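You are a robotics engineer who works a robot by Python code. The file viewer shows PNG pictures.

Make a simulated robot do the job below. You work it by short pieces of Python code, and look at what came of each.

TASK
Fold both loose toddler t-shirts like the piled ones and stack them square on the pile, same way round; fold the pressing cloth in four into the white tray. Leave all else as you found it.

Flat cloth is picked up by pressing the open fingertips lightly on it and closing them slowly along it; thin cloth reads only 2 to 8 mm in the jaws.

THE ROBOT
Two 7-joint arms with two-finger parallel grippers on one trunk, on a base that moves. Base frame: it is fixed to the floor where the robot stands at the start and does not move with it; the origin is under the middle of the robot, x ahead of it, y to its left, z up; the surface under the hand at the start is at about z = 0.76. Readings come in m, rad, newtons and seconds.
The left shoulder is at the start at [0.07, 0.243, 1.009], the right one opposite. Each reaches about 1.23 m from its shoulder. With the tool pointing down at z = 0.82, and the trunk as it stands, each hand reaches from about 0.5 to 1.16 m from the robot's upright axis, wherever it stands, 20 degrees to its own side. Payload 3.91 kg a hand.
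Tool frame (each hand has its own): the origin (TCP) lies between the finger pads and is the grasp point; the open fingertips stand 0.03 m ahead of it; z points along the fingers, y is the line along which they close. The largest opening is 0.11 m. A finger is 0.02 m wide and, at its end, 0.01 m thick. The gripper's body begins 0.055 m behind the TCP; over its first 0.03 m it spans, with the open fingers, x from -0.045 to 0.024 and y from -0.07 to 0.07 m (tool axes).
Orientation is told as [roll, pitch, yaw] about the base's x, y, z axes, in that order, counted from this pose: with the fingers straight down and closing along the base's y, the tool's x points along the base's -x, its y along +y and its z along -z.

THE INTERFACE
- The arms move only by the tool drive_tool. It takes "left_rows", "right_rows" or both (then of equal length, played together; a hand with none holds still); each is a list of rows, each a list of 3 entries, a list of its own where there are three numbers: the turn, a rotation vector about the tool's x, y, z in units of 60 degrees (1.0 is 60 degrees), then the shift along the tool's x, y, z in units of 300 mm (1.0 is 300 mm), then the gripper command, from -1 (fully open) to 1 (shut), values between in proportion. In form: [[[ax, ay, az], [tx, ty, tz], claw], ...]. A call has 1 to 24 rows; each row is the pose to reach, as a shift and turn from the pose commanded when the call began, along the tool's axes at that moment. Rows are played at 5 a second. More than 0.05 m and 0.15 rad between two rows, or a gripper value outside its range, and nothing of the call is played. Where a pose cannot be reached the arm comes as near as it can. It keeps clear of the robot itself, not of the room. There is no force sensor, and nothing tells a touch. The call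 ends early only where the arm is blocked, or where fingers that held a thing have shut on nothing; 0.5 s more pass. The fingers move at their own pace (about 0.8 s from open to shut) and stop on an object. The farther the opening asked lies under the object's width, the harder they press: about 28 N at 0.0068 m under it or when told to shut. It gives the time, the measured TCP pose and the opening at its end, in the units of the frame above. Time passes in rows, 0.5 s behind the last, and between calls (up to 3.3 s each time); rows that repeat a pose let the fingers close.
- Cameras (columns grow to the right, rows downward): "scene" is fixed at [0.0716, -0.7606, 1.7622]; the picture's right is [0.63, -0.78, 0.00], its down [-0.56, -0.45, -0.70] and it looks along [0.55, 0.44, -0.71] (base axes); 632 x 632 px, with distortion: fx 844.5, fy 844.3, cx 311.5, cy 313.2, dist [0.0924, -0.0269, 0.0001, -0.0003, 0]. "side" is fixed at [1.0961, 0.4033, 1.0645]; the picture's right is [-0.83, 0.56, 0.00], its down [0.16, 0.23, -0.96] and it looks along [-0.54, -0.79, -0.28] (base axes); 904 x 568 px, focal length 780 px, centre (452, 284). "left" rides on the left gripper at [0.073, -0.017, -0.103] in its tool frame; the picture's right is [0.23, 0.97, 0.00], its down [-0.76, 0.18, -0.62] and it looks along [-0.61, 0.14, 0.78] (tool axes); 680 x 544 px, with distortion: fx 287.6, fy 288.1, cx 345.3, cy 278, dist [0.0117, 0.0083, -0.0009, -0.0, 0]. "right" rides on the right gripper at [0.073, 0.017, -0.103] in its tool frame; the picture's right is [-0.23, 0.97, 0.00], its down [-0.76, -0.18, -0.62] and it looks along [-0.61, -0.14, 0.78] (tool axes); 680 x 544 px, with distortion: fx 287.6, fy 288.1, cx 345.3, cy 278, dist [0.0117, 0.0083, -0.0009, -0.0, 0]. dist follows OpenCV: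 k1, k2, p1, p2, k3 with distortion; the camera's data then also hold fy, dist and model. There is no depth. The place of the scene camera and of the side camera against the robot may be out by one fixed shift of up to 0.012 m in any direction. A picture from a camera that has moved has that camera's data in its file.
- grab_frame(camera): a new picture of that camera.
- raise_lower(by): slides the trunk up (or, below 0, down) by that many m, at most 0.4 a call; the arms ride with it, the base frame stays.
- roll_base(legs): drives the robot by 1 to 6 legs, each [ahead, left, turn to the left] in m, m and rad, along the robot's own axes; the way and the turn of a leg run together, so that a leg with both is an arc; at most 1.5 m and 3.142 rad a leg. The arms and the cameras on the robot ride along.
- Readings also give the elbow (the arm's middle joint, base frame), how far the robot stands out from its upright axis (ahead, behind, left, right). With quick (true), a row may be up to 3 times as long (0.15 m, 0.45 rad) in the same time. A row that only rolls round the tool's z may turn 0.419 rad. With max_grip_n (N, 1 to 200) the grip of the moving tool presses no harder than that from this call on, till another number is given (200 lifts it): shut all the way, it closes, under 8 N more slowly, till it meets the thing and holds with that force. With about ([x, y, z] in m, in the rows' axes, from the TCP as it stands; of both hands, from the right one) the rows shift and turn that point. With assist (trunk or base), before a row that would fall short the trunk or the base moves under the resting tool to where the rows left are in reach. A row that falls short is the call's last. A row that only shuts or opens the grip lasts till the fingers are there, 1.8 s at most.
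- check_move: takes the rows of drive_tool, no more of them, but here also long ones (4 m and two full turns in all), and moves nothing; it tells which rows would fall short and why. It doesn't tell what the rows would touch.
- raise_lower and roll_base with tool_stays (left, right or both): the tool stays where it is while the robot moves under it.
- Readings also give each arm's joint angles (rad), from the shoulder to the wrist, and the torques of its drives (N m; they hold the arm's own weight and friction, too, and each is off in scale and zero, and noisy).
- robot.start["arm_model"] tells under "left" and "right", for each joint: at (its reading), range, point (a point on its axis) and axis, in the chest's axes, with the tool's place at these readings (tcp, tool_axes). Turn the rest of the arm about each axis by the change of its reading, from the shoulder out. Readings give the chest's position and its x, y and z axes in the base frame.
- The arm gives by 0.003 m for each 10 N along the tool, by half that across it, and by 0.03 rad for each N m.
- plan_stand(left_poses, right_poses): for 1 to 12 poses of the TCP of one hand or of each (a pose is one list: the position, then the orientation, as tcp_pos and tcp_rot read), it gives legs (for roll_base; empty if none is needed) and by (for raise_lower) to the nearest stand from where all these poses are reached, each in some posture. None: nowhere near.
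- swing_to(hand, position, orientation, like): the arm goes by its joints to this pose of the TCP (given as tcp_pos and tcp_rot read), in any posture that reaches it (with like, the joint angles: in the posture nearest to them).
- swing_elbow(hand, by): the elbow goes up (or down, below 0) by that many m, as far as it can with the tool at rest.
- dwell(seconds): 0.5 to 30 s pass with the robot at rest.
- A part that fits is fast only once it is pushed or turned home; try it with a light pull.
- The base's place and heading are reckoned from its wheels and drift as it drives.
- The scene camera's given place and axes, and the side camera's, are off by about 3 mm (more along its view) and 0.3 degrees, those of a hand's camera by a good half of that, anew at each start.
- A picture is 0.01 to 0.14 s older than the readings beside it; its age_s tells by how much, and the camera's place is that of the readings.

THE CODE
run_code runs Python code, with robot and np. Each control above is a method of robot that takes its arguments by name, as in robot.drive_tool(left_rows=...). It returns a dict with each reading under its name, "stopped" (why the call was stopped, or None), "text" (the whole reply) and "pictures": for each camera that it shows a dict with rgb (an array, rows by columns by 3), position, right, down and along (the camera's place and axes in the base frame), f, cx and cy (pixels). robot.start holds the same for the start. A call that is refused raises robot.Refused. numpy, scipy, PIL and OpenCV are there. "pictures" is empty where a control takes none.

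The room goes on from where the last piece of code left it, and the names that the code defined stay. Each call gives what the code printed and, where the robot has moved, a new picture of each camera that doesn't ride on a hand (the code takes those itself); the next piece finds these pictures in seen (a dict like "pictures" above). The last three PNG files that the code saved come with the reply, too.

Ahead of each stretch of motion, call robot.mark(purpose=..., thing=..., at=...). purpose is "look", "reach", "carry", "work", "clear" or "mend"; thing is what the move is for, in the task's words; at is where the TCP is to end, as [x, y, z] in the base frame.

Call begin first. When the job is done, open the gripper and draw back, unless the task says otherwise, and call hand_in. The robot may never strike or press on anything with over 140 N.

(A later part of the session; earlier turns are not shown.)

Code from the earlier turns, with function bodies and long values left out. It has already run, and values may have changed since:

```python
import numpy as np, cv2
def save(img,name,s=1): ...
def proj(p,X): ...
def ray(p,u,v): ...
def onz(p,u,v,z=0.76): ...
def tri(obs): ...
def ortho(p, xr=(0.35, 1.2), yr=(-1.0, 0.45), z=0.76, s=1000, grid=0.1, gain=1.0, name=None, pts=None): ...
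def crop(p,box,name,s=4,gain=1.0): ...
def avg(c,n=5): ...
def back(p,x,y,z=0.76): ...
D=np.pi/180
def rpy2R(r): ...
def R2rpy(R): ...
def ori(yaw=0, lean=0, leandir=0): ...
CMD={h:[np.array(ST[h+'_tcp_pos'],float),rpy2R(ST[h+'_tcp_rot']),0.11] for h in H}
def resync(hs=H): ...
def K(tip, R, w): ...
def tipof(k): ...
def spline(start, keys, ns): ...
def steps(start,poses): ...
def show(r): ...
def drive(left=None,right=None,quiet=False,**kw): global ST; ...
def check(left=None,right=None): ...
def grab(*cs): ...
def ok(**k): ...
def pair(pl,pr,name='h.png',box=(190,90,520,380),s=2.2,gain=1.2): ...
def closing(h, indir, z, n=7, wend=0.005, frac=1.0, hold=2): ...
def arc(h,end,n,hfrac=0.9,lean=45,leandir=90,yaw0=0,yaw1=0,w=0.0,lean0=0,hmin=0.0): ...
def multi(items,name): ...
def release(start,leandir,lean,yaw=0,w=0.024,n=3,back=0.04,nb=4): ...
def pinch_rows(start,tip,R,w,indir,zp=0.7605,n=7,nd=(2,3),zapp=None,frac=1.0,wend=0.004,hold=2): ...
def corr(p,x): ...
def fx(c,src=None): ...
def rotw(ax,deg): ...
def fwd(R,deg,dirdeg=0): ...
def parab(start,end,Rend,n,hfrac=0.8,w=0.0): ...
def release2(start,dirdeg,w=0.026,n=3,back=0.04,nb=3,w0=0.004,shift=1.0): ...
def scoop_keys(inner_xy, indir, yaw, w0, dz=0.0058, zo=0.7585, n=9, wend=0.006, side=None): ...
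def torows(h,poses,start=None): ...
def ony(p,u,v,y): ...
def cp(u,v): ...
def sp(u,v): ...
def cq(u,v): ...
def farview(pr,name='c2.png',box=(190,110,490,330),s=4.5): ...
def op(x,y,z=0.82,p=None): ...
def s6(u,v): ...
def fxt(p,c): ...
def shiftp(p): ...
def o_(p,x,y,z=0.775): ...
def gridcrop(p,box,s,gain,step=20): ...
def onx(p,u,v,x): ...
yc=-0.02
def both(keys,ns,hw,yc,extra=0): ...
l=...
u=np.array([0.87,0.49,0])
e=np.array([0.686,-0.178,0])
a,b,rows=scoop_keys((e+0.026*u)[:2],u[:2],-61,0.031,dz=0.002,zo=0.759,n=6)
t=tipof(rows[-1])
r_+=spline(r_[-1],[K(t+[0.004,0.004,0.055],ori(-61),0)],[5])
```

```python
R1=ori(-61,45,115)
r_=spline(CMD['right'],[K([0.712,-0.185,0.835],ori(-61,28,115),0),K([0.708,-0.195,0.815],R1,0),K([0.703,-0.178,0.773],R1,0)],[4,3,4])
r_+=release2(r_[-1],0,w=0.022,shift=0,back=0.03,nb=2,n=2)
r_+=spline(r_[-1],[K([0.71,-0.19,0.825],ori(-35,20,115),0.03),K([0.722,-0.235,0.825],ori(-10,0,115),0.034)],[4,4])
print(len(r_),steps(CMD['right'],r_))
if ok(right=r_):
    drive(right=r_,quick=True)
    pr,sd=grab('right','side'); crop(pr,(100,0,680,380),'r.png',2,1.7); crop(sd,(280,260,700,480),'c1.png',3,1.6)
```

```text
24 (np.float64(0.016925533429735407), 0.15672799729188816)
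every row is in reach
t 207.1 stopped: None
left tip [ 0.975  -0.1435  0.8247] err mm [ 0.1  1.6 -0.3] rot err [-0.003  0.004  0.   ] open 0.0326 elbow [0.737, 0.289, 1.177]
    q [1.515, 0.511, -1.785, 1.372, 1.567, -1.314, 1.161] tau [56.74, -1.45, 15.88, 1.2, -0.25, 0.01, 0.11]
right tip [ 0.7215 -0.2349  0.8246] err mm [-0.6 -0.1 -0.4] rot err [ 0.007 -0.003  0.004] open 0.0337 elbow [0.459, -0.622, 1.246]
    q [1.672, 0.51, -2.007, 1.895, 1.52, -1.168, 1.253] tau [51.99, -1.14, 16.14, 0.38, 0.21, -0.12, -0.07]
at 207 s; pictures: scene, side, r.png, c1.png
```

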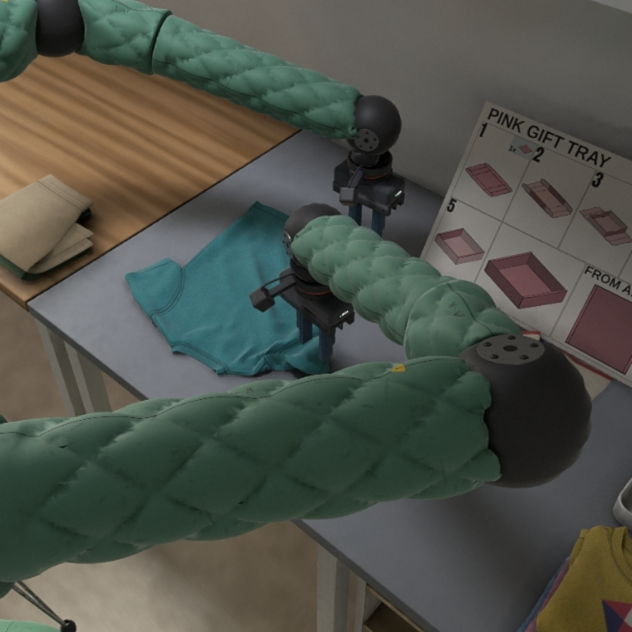

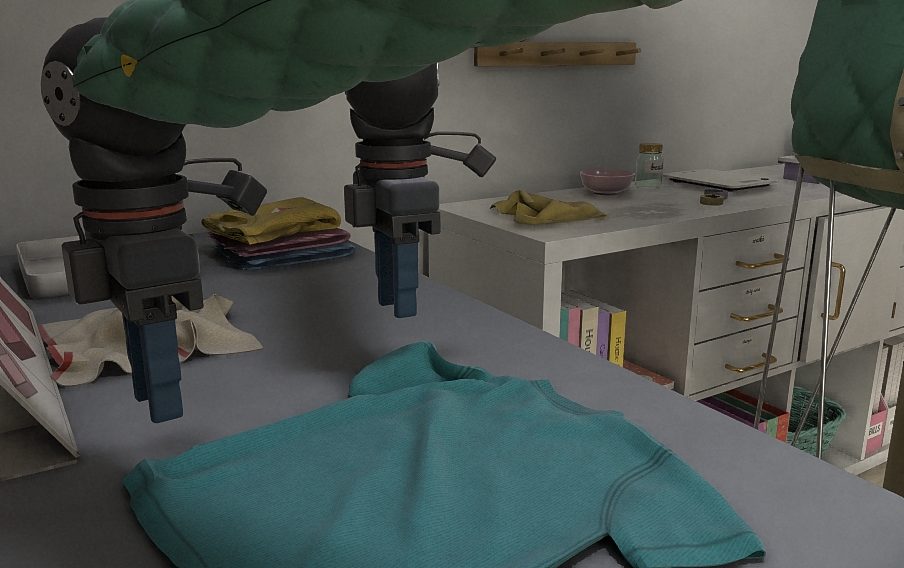

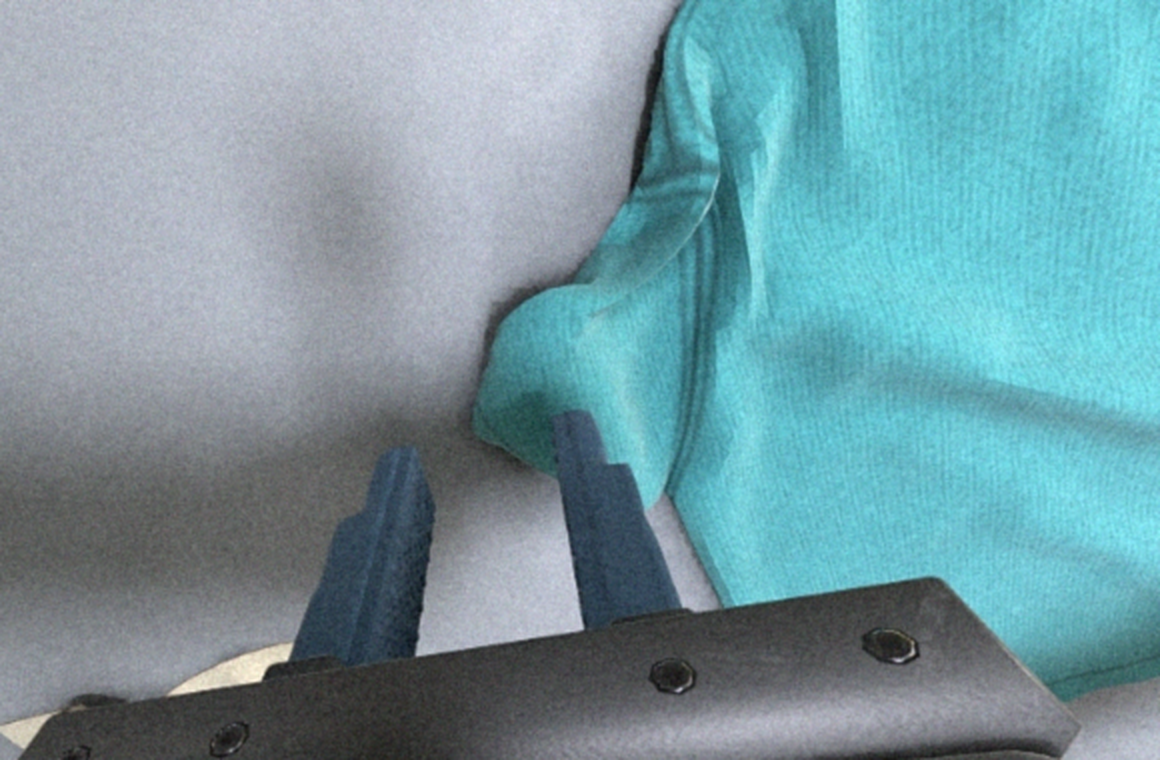

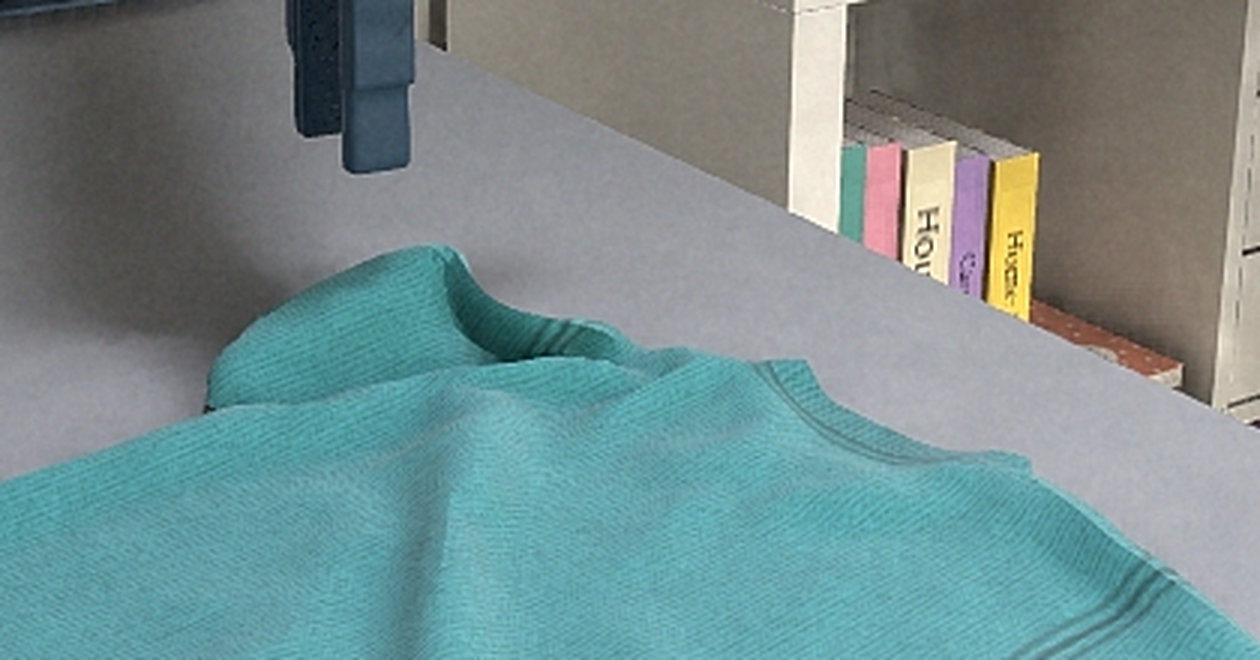

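```python
pl,pr,sd,sc=[avg(c,3) for c in ('left','right','side','scene')]
sdT=fxt(sd,'side'); scT=fxt(sc,'scene')
multi([ortho(p,xr=(0.58,1.05),yr=(-0.3,0.24),z=0.764,s=1400,grid=0.05,gain=1.7) for p in (scT,sdT)],'o1.png')
multi([ortho(pr,xr=(0.62,0.88),yr=(-0.3,-0.04),z=0.768,s=2800,grid=0.02,gain=1.5),ortho(pl,xr=(0.82,1.08),yr=(-0.25,0.01),z=0.764,s=2800,grid=0.02,gain=1.6)],'o2.png')
crop(sc,(220,300,360,400),'c1.png',8,2.0)
print(tri([(pr,100+575/2,290/2),(sdT,280+445/3,260+250/3)]))
```

```text
(array([ 0.70051513, -0.20023831,  0.79341311]), [0.0016897398150406955, 0.0016897398150408204])
at 207 s; pictures: o1.png, o2.png, c1.png
```

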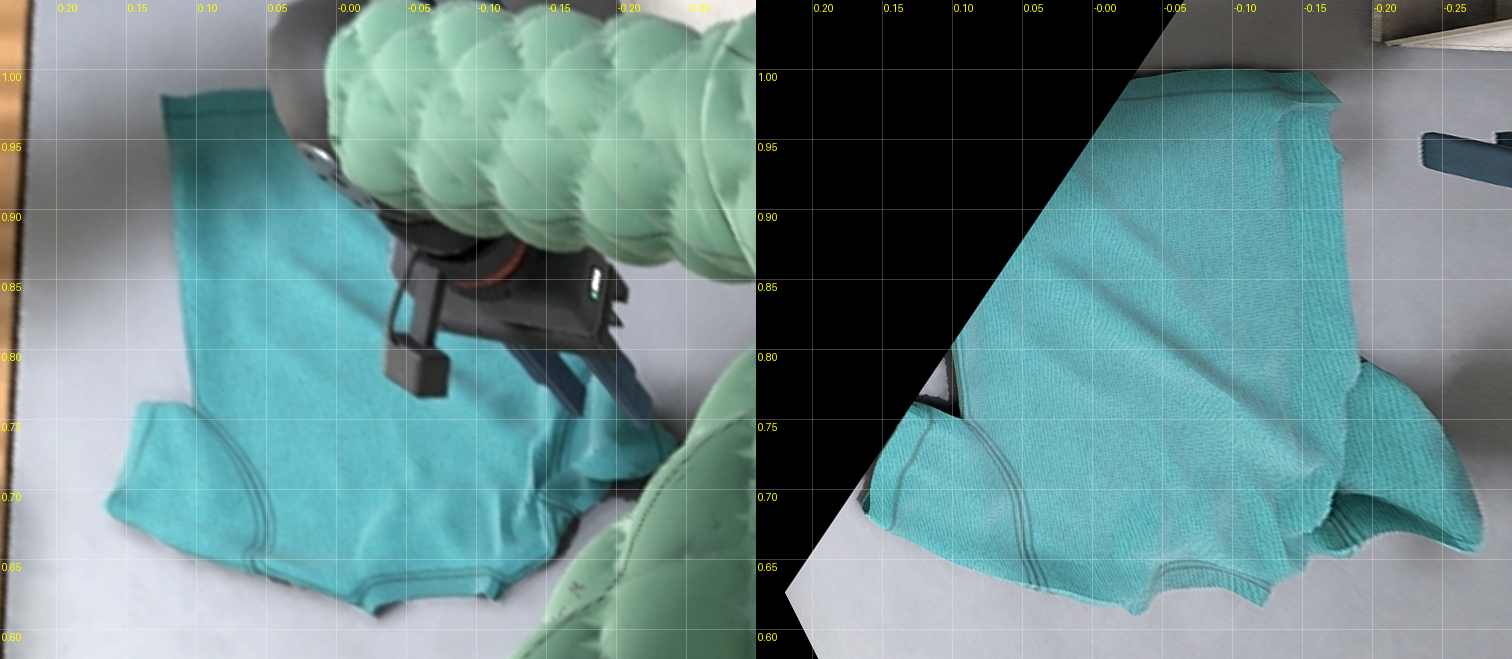

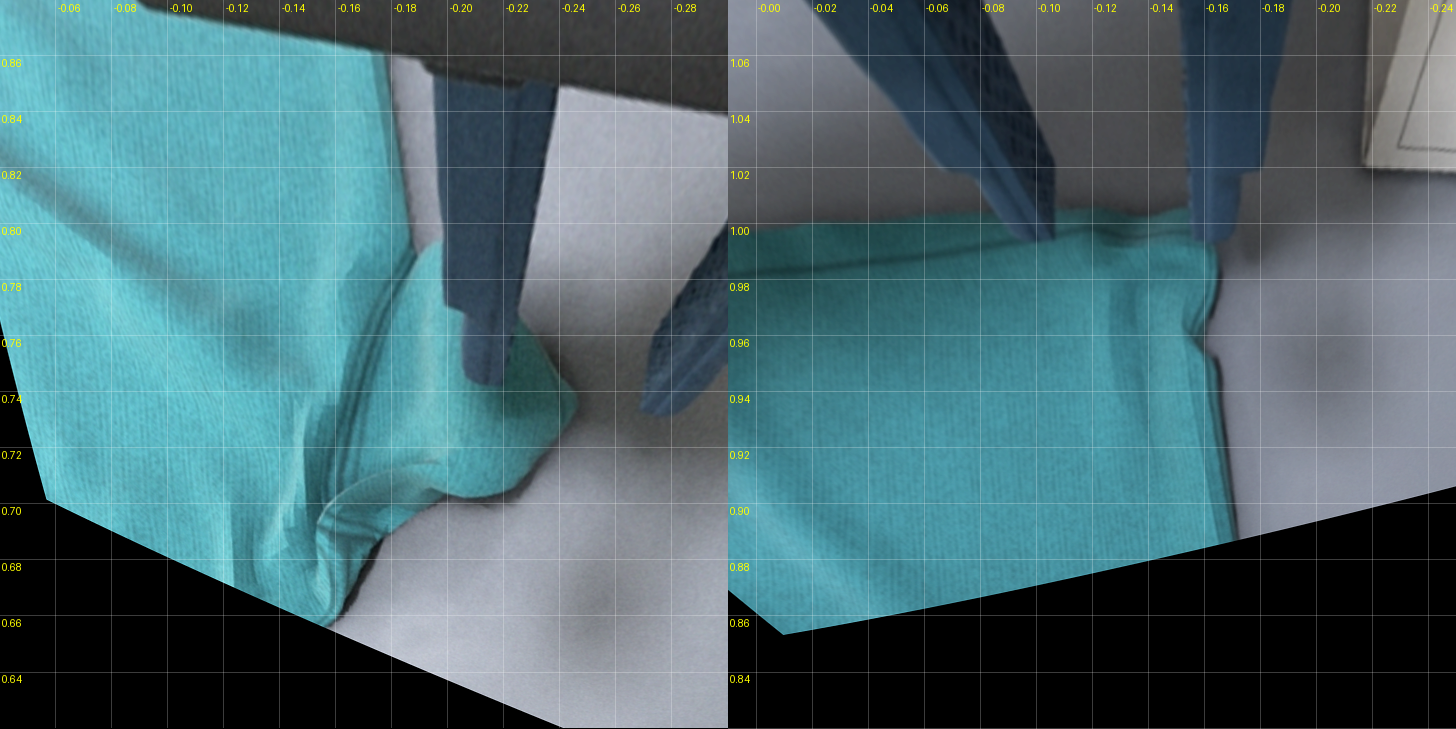

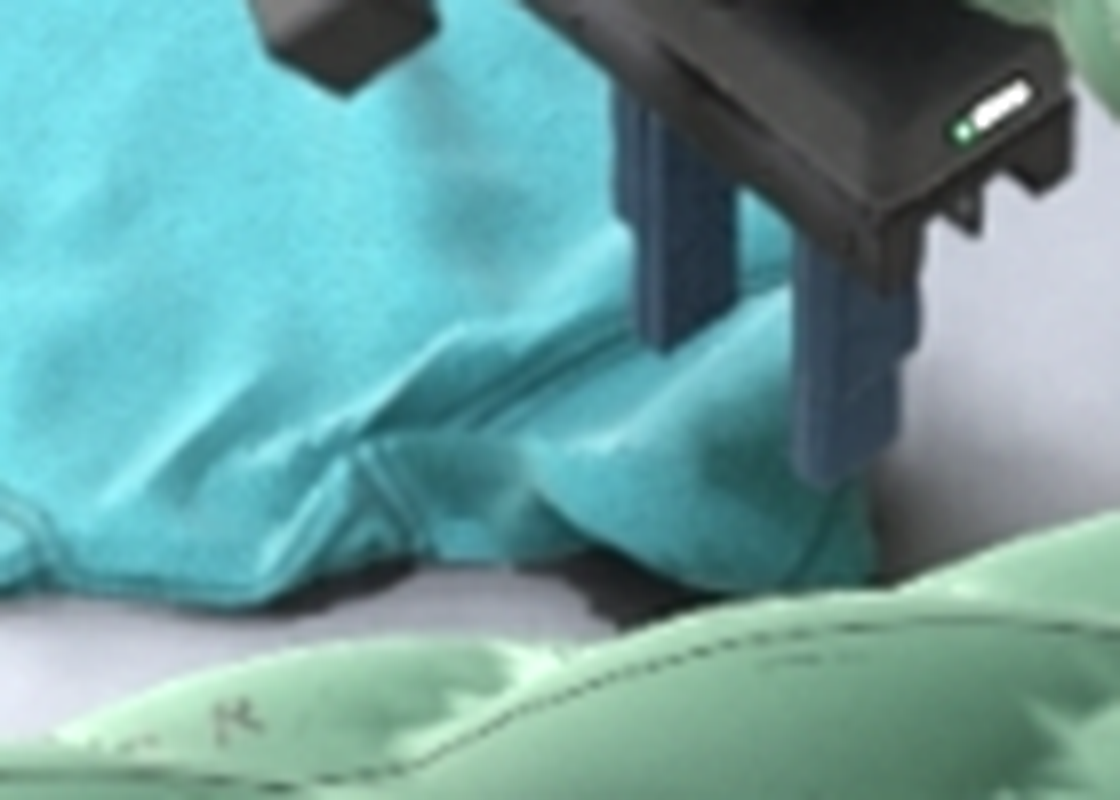

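```python
AX=6.8; av=np.array([np.cos(AX*D),np.sin(AX*D),0]); nv=np.array([-av[1],av[0],0])
l=pinch_rows(CMD['left'],[0.982,-0.152],ori(AX),0.033,nv,nd=(4,3),n=7)
r_=pinch_rows(CMD['right'],[0.732,-0.238],ori(AX),0.032,-nv,nd=(4,3),n=7,zapp=0.785)
print(steps(CMD['left'],l),steps(CMD['right'],r_))
if ok(left=l,right=r_):
    robot.mark(purpose='reach',thing="teal t-shirt's right sleeve and hem corner",at=r_[-1][0].tolist())
    drive(left=l,right=r_)
    pl,pr,sd,sc=grab('left','right','side','scene'); pair(pl,pr,box=(150,0,680,380),s=1.4,gain=1.6)
    multi([ortho(p,xr=(0.58,1.05),yr=(-0.3,0.24),z=0.764,s=1400,grid=0.05,gain=1.7) for p in (fxt(sc,'scene'),fxt(sd,'side'))],'o1.png')
```

```text
(np.float64(0.018336984711400856), 0.029670597283903623) (np.float64(0.01148308329470977), 0.07330382858376187)
every row is in reach
t 215.7 stopped: None
left tip [ 0.98   -0.137   0.7627] err mm [-0.3  0.7  2.2] rot err [-0.005 -0.001 -0.002] open 0.0047 elbow [0.735, 0.282, 1.144]
    q [1.454, 0.496, -1.803, 1.319, 1.534, -1.255, 1.253] tau [53.41, 0.86, 13.13, 2.72, -0.47, -0.08, 0.2]
right tip [ 0.7341 -0.2516  0.7629] err mm [0.3 0.2 2.4] rot err [ 0.003 -0.004  0.   ] open 0.004 elbow [0.464, -0.618, 1.21]
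    q [1.606, 0.499, -2.042, 1.82, 1.47, -1.115, 0.927] tau [47.68, 0.91, 11.42, -0.48, 0.23, -0.41, -0.11]
at 216 s; pictures: scene, side, h.png, o1.png
```

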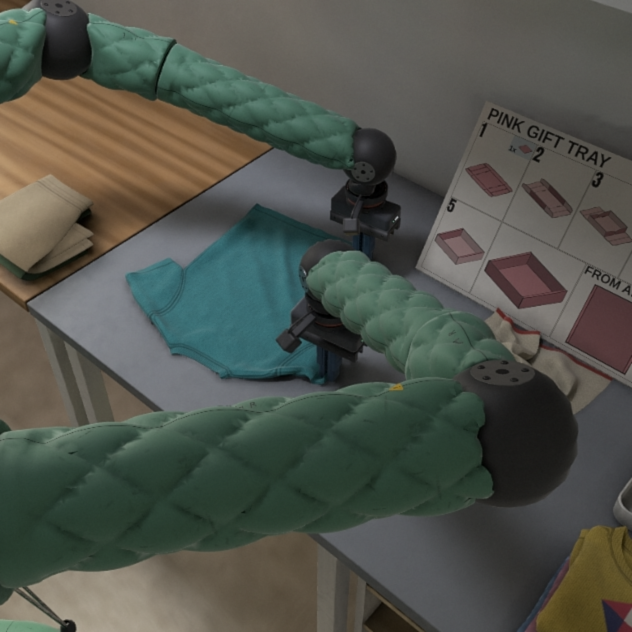

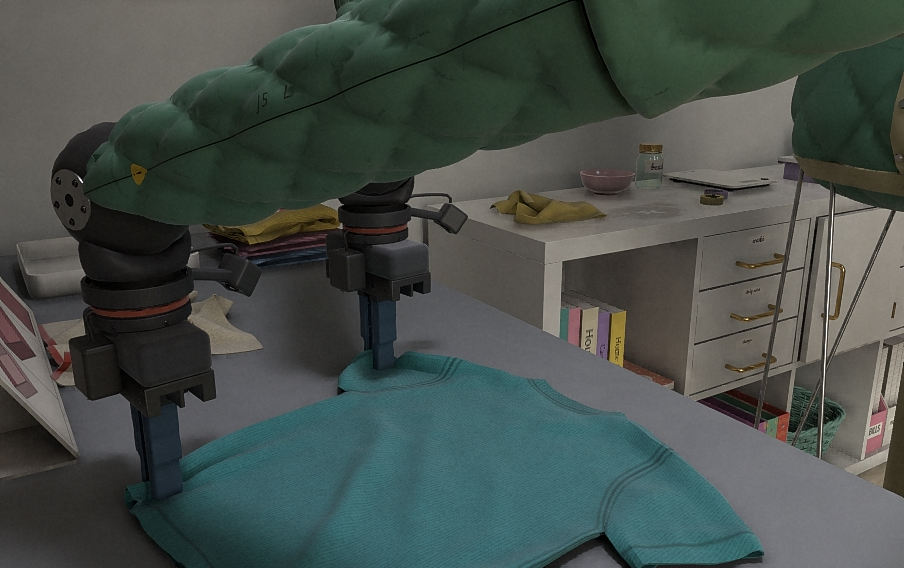

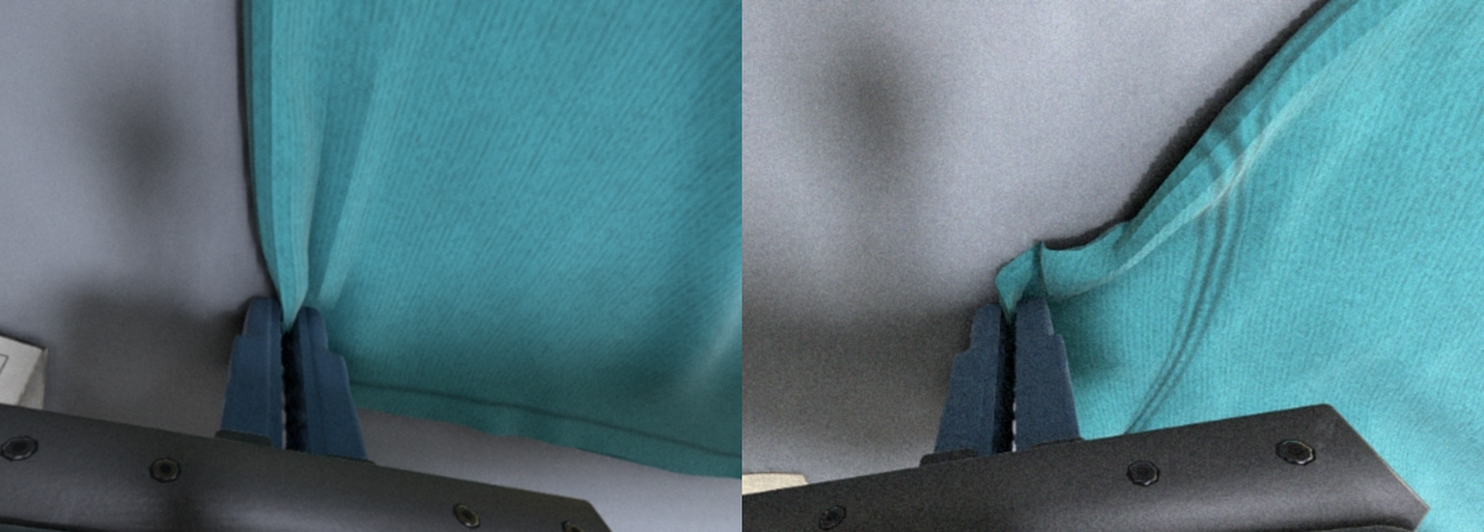

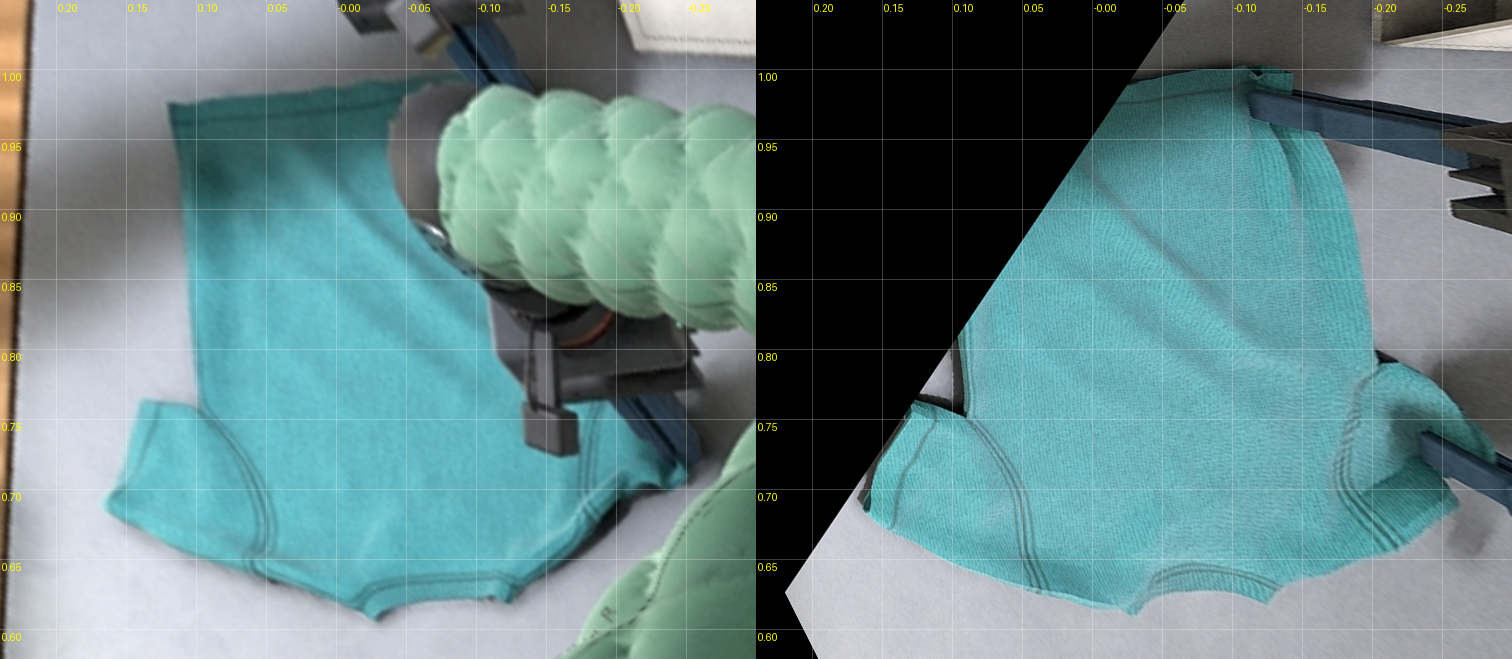

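```python
AX=7.7; Re=ori(AX,42,90+AX)
l=parab(CMD['left'],[0.9706,-0.0676,0.777],Re,16,0.8); r_=parab(CMD['right'],[0.7045,-0.033,0.777],Re,16,0.85)
print(steps(CMD['left'],l),steps(CMD['right'],r_))
if ok(left=l,right=r_):
    robot.mark(purpose='work',thing="teal t-shirt: fold the right side in",at=r_[-1][0].tolist())
    drive(left=l,right=r_)
    pl,pr,sd,sc=grab('left','right','side','scene'); pair(pl,pr,box=(150,0,680,380),s=1.4,gain=1.6)
    multi([ortho(p,xr=(0.58,1.05),yr=(-0.2,0.2),z=0.768,s=1250,grid=0.05,gain=1.7) for p in (pl,pr,fxt(sd,'side'))],'o1.png')
```

```text
(np.float64(0.008127218301316698), 0.05822988836063604) (np.float64(0.022607541611380354), 0.05822988836063604)
every row is in reach
t 219.4 stopped: None
left tip [ 0.9713 -0.0659  0.7765] err mm [ 0.7  1.7 -0.5] rot err [-0.002 -0.    -0.   ] open 0.0043 elbow [0.657, 0.472, 1.074]
    q [1.211, 0.857, -1.531, 1.559, 1.761, -0.689, 0.909] tau [46.62, 7.86, 16.45, 6.51, -0.15, 0.62, 0.14]
right tip [ 0.7042 -0.0326  0.7758] err mm [-0.3  0.3 -1.2] rot err [0.002 0.002 0.004] open 0.0036 elbow [0.601, -0.288, 1.241]
    q [1.676, -0.18, -2.182, 1.653, 1.48, -1.653, 1.395] tau [49.34, 2.44, 13.9, -1.75, 0.2, -0.67, -0.06]
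at 220 s; pictures: scene, side, h.png, o1.png
```

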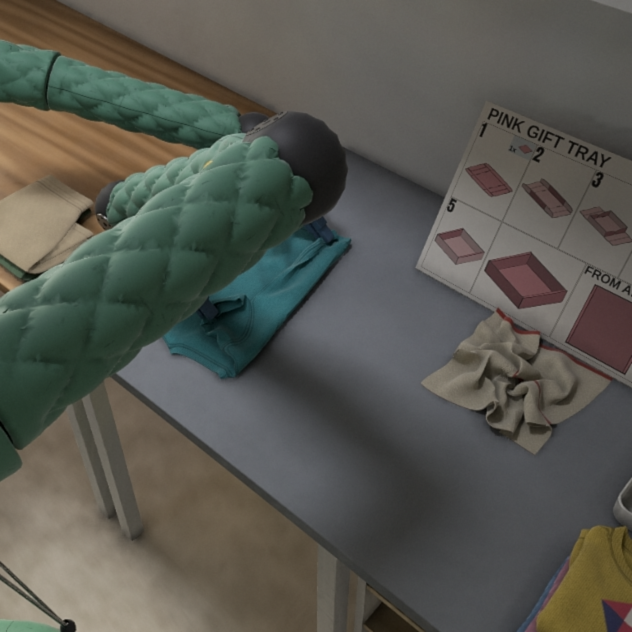

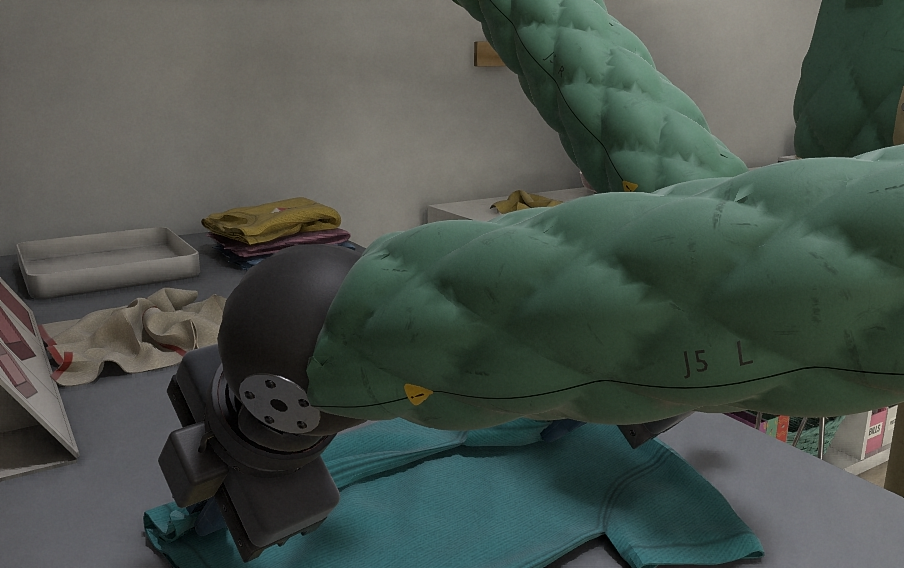

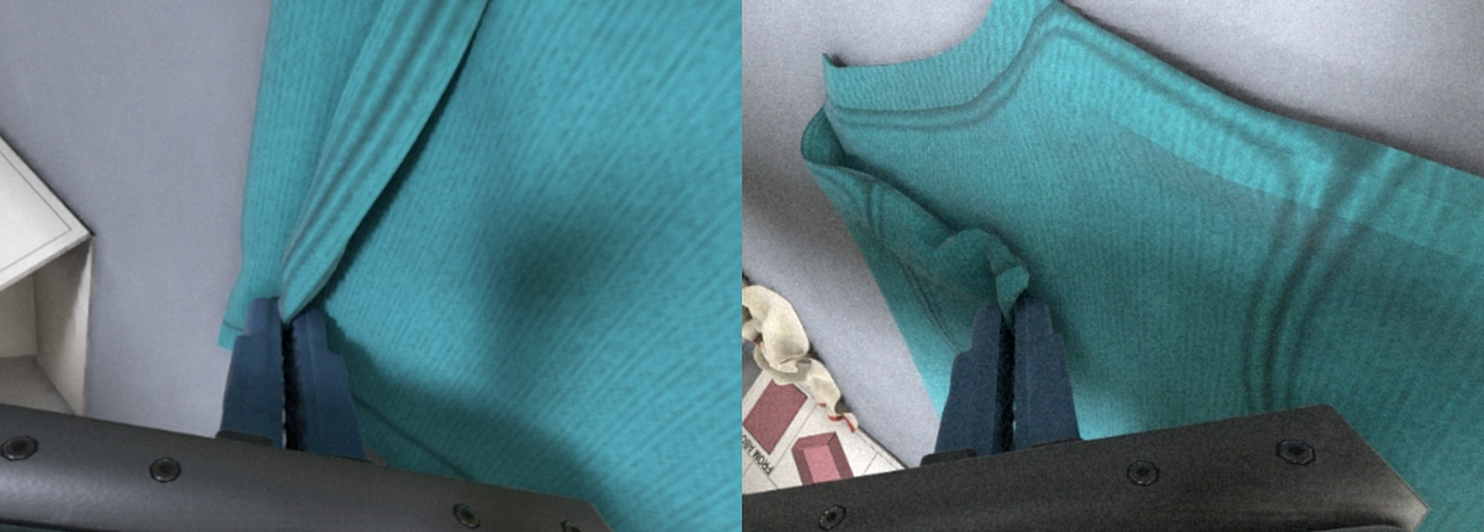

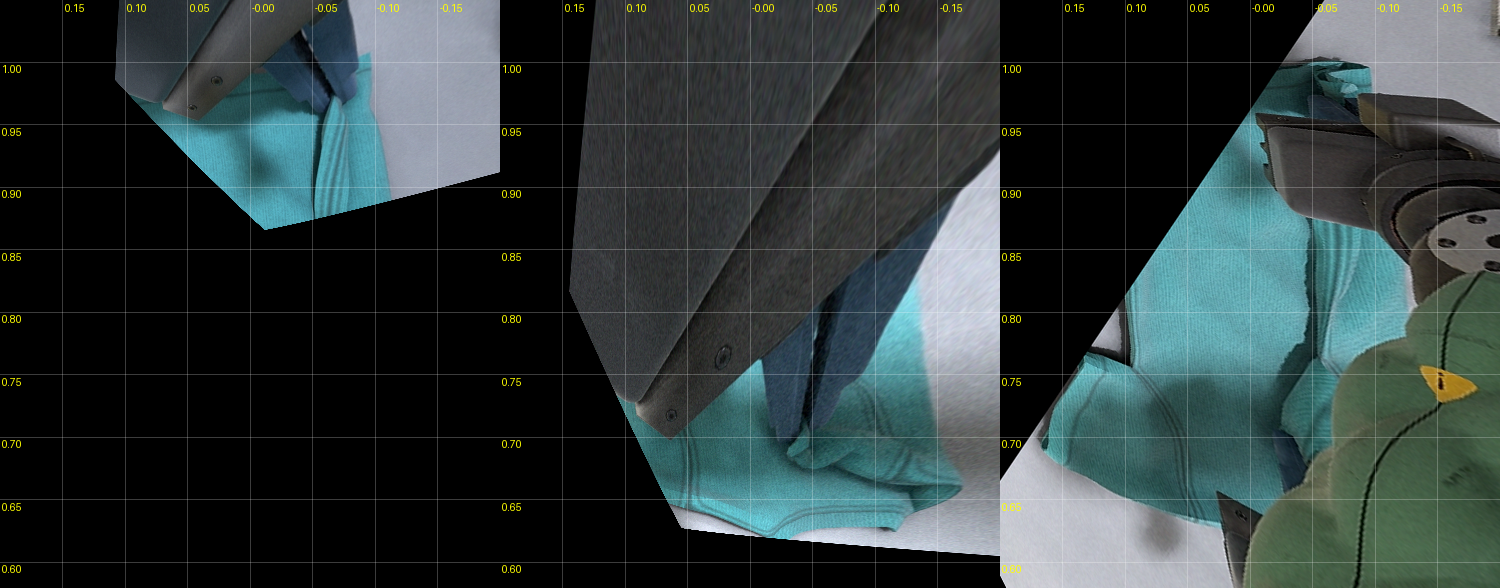

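```python
av=np.array([np.cos(AX*D),np.sin(AX*D),0]); nv=np.array([-av[1],av[0],0])
l=[K(tipof(CMD['left'])-0.004*nv*i,Re,0) for i in (1,2)]; r_=[K(tipof(CMD['right'])+0.002*nv*i,Re,0) for i in (1,2)]
l+=release(l[-1],90+AX,42,yaw=AX); r_+=release(r_[-1],90+AX,42,yaw=AX)
l+=spline(l[-1],[K([0.962,0.04,0.835],ori(AX,20,90+AX),0.03),K([0.960,0.102,0.805],ori(AX),0.033)],[5,6])
r_+=spline(r_[-1],[K([0.70,0.08,0.84],ori(AX,20,90+AX),0.03),K([0.698,0.148,0.815],ori(AX),0.034)],[5,6])
print(len(l),steps(CMD['left'],l),steps(CMD['right'],r_))
if ok(left=l,right=r_):
    robot.mark(purpose='reach',thing="teal t-shirt: let go, on to the left sleeve and hem corner",at=r_[-1][0].tolist())
    drive(left=l,right=r_)
    pl,pr,sd,sc=grab('left','right','side','scene'); pair(pl,pr,box=(0,0,600,380),s=1.25,gain=1.6)
    multi([ortho(p,xr=(0.58,1.05),yr=(-0.2,0.2),z=0.765,s=1250,grid=0.05,gain=1.7) for p in (pl,pr,fxt(sd,'side'))],'o1.png')
```

```text
21 (np.float64(0.023011107309783355), 0.07679448708775069) (np.float64(0.02147658715944536), 0.07679448708775069)
every row is in reach
t 224.4 stopped: None
left tip [0.9601 0.1044 0.8053] err mm [0.1 2.6 0.3] rot err [-0.005  0.001  0.004] open 0.0333 elbow [0.662, 0.493, 1.167]
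    q [1.471, 0.913, -1.754, 1.614, 1.491, -1.302, 1.152] tau [45.86, 0.69, 16.08, 3.26, -0.28, -0.03, 0.03]
right tip [0.6973 0.149  0.8143] err mm [-0.7  1.1 -0.7] rot err [-0.002 -0.     0.004] open 0.0331 elbow [0.598, -0.324, 1.187]
    q [1.55, -0.103, -1.866, 1.648, 1.515, -1.279, 1.33] tau [49.65, 0.3, 17.79, 0.62, 0.26, -0.03, 0.01]
at 224 s; pictures: scene, side, h.png, o1.png
```

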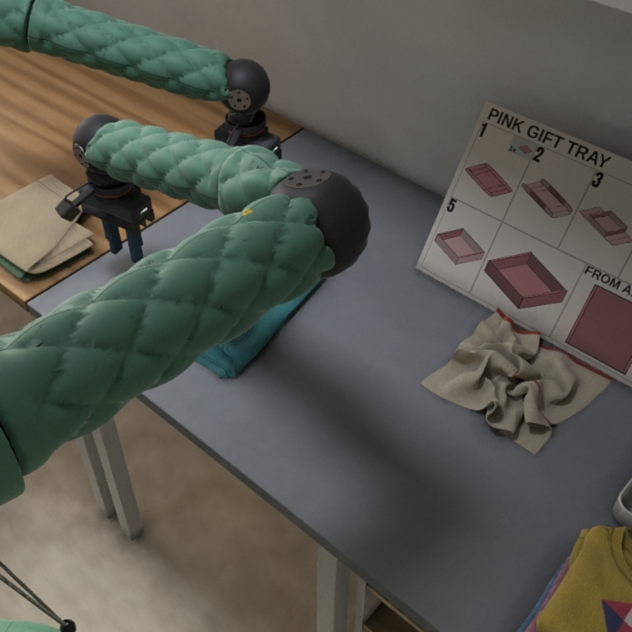

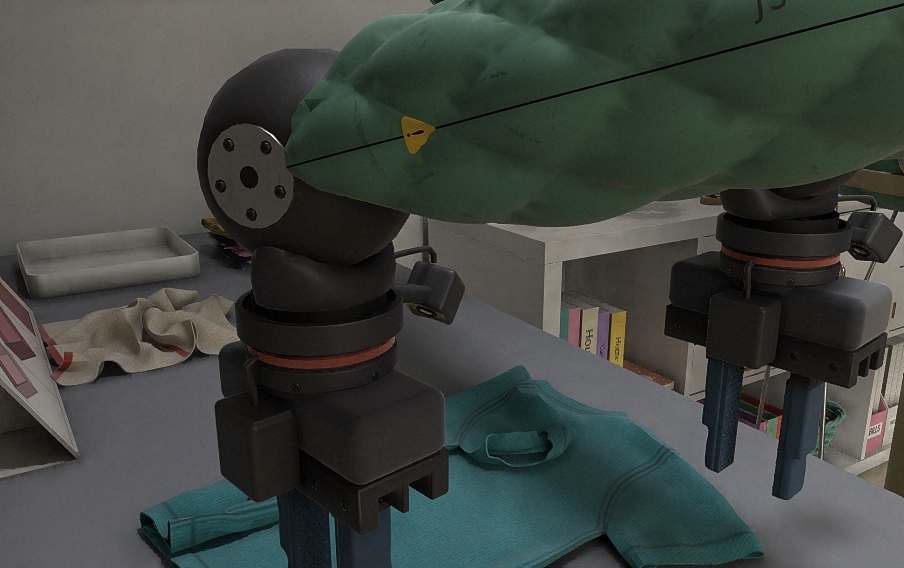

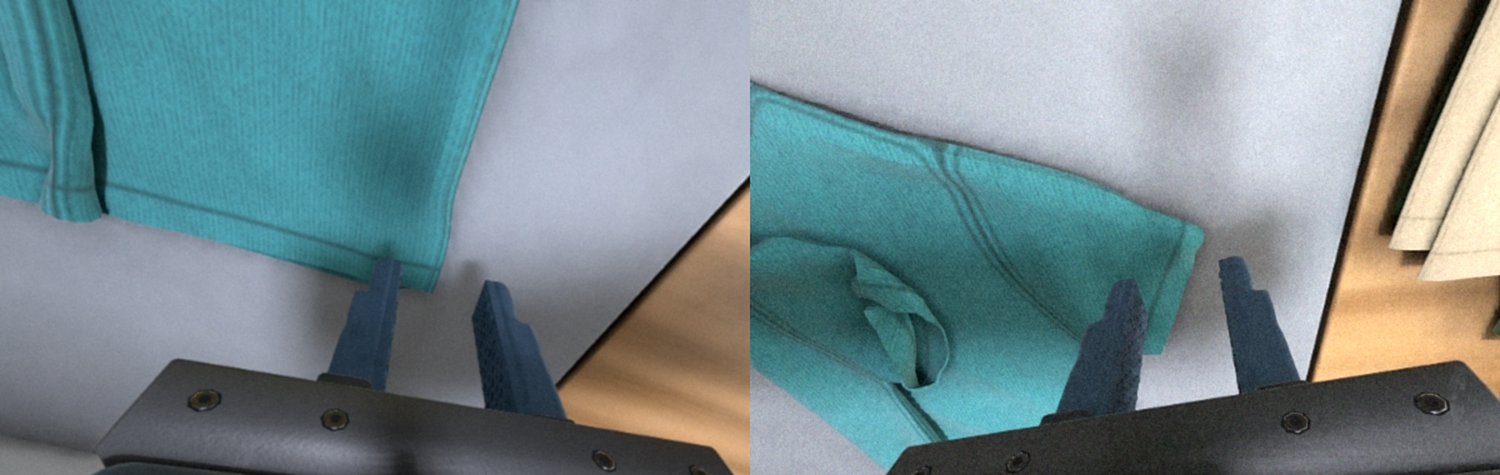

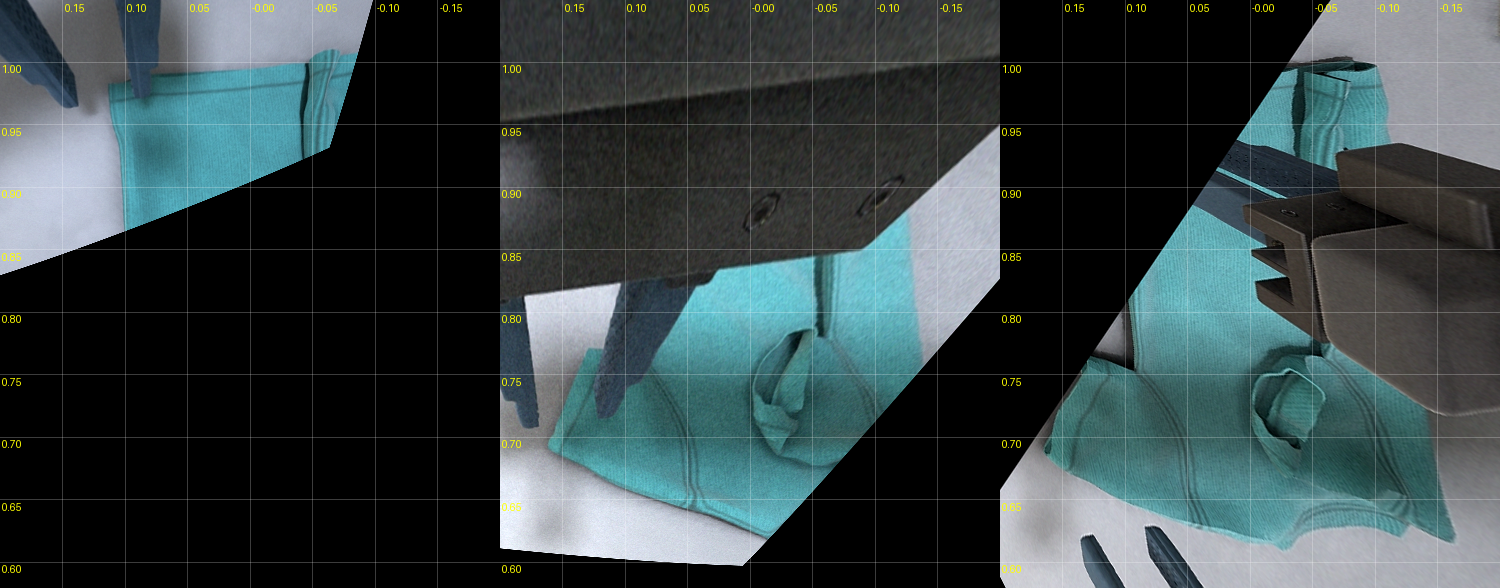

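```python
sdT=fxt(sd,'side')
multi([gridcrop(pr,(10,160,190,340),4,1.8),gridcrop(sd,(420,340,620,500),4,1.8)],'c1.png')
for k,a,b in [('far end',(128,310),(486,436)),('near end',(84,203),(547,434)),('lower lip',(158,280),(515,465))]:
    X,e=tri([(pr,*a),(sdT,*b)]); print(k,X.round(4),np.round(e,4))
```

```text
far end [ 0.7649 -0.0221  0.7889] [0.0002 0.0002]
near end [ 0.6923 -0.0313  0.7618] [0.0041 0.0041]
lower lip [ 0.7525 -0.0022  0.7699] [0.0003 0.0003]
at 224 s; pictures: c1.png
```

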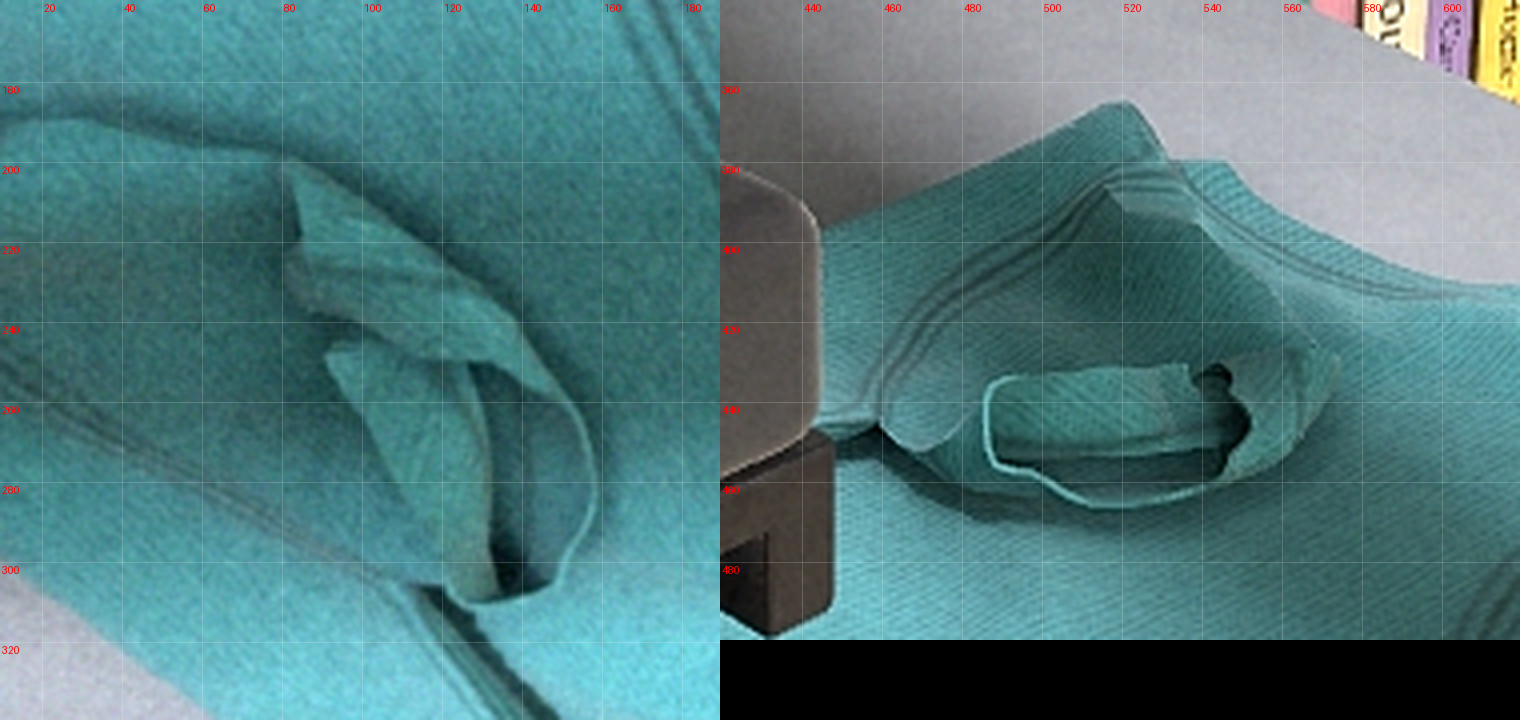

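```python
Rs=ori(60)
r_=spline(CMD['right'],[K([0.72,-0.03,0.83],ori(45),0.03),K([0.733,-0.078,0.79],Rs,0.026),K([0.733,-0.074,0.7685],Rs,0.026),K([0.727,-0.02,0.7675],Rs,0.026),K([0.721,0.028,0.769],Rs,0.026),K([0.706,0.10,0.80],ori(32),0.03),K([0.700,0.146,0.805],ori(AX),0.032)],[5,3,2,4,3,4,3])
print(len(r_),steps(CMD['right'],r_))
if ok(right=r_):
    robot.mark(purpose='work',thing="teal t-shirt: smooth the folded-in cuff",at=r_[-1][0].tolist())
    drive(right=r_)
    pl,pr,sd,sc=grab('left','right','side','scene'); multi([gridcrop(pr,(0,120,400,380),2,1.6,50),gridcrop(sd,(420,340,700,568),2.6,1.8,50)],'c1.png')
    multi([ortho(p,xr=(0.58,1.05),yr=(-0.2,0.2),z=0.765,s=1250,grid=0.05,gain=1.7) for p in (pl,pr,fxt(sd,'side'))],'o1.png')
```

```text
24 (np.float64(0.04650606878696167), 0.14137166941154067)
every row is in reach
t 229.7 stopped: None
left tip [0.9604 0.104  0.8045] err mm [ 0.4  2.2 -0.5] rot err [-0.005  0.001  0.004] open 0.0333 elbow [0.663, 0.492, 1.168]
    q [1.48, 0.911, -1.766, 1.614, 1.496, -1.299, 1.152] tau [45.88, 0.75, 15.72, 2.86, -0.44, 0.01, 0.06]
right tip [0.7    0.1462 0.8043] err mm [ 0.1  0.2 -0.7] rot err [-0.001  0.005 -0.   ] open 0.032 elbow [0.597, -0.327, 1.172]
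    q [1.524, -0.096, -1.859, 1.639, 1.496, -1.29, 1.323] tau [48.77, -1.33, 17.41, 1.28, 0.14, 0.04, -0.07]
at 230 s; pictures: scene, side, c1.png, o1.png
```

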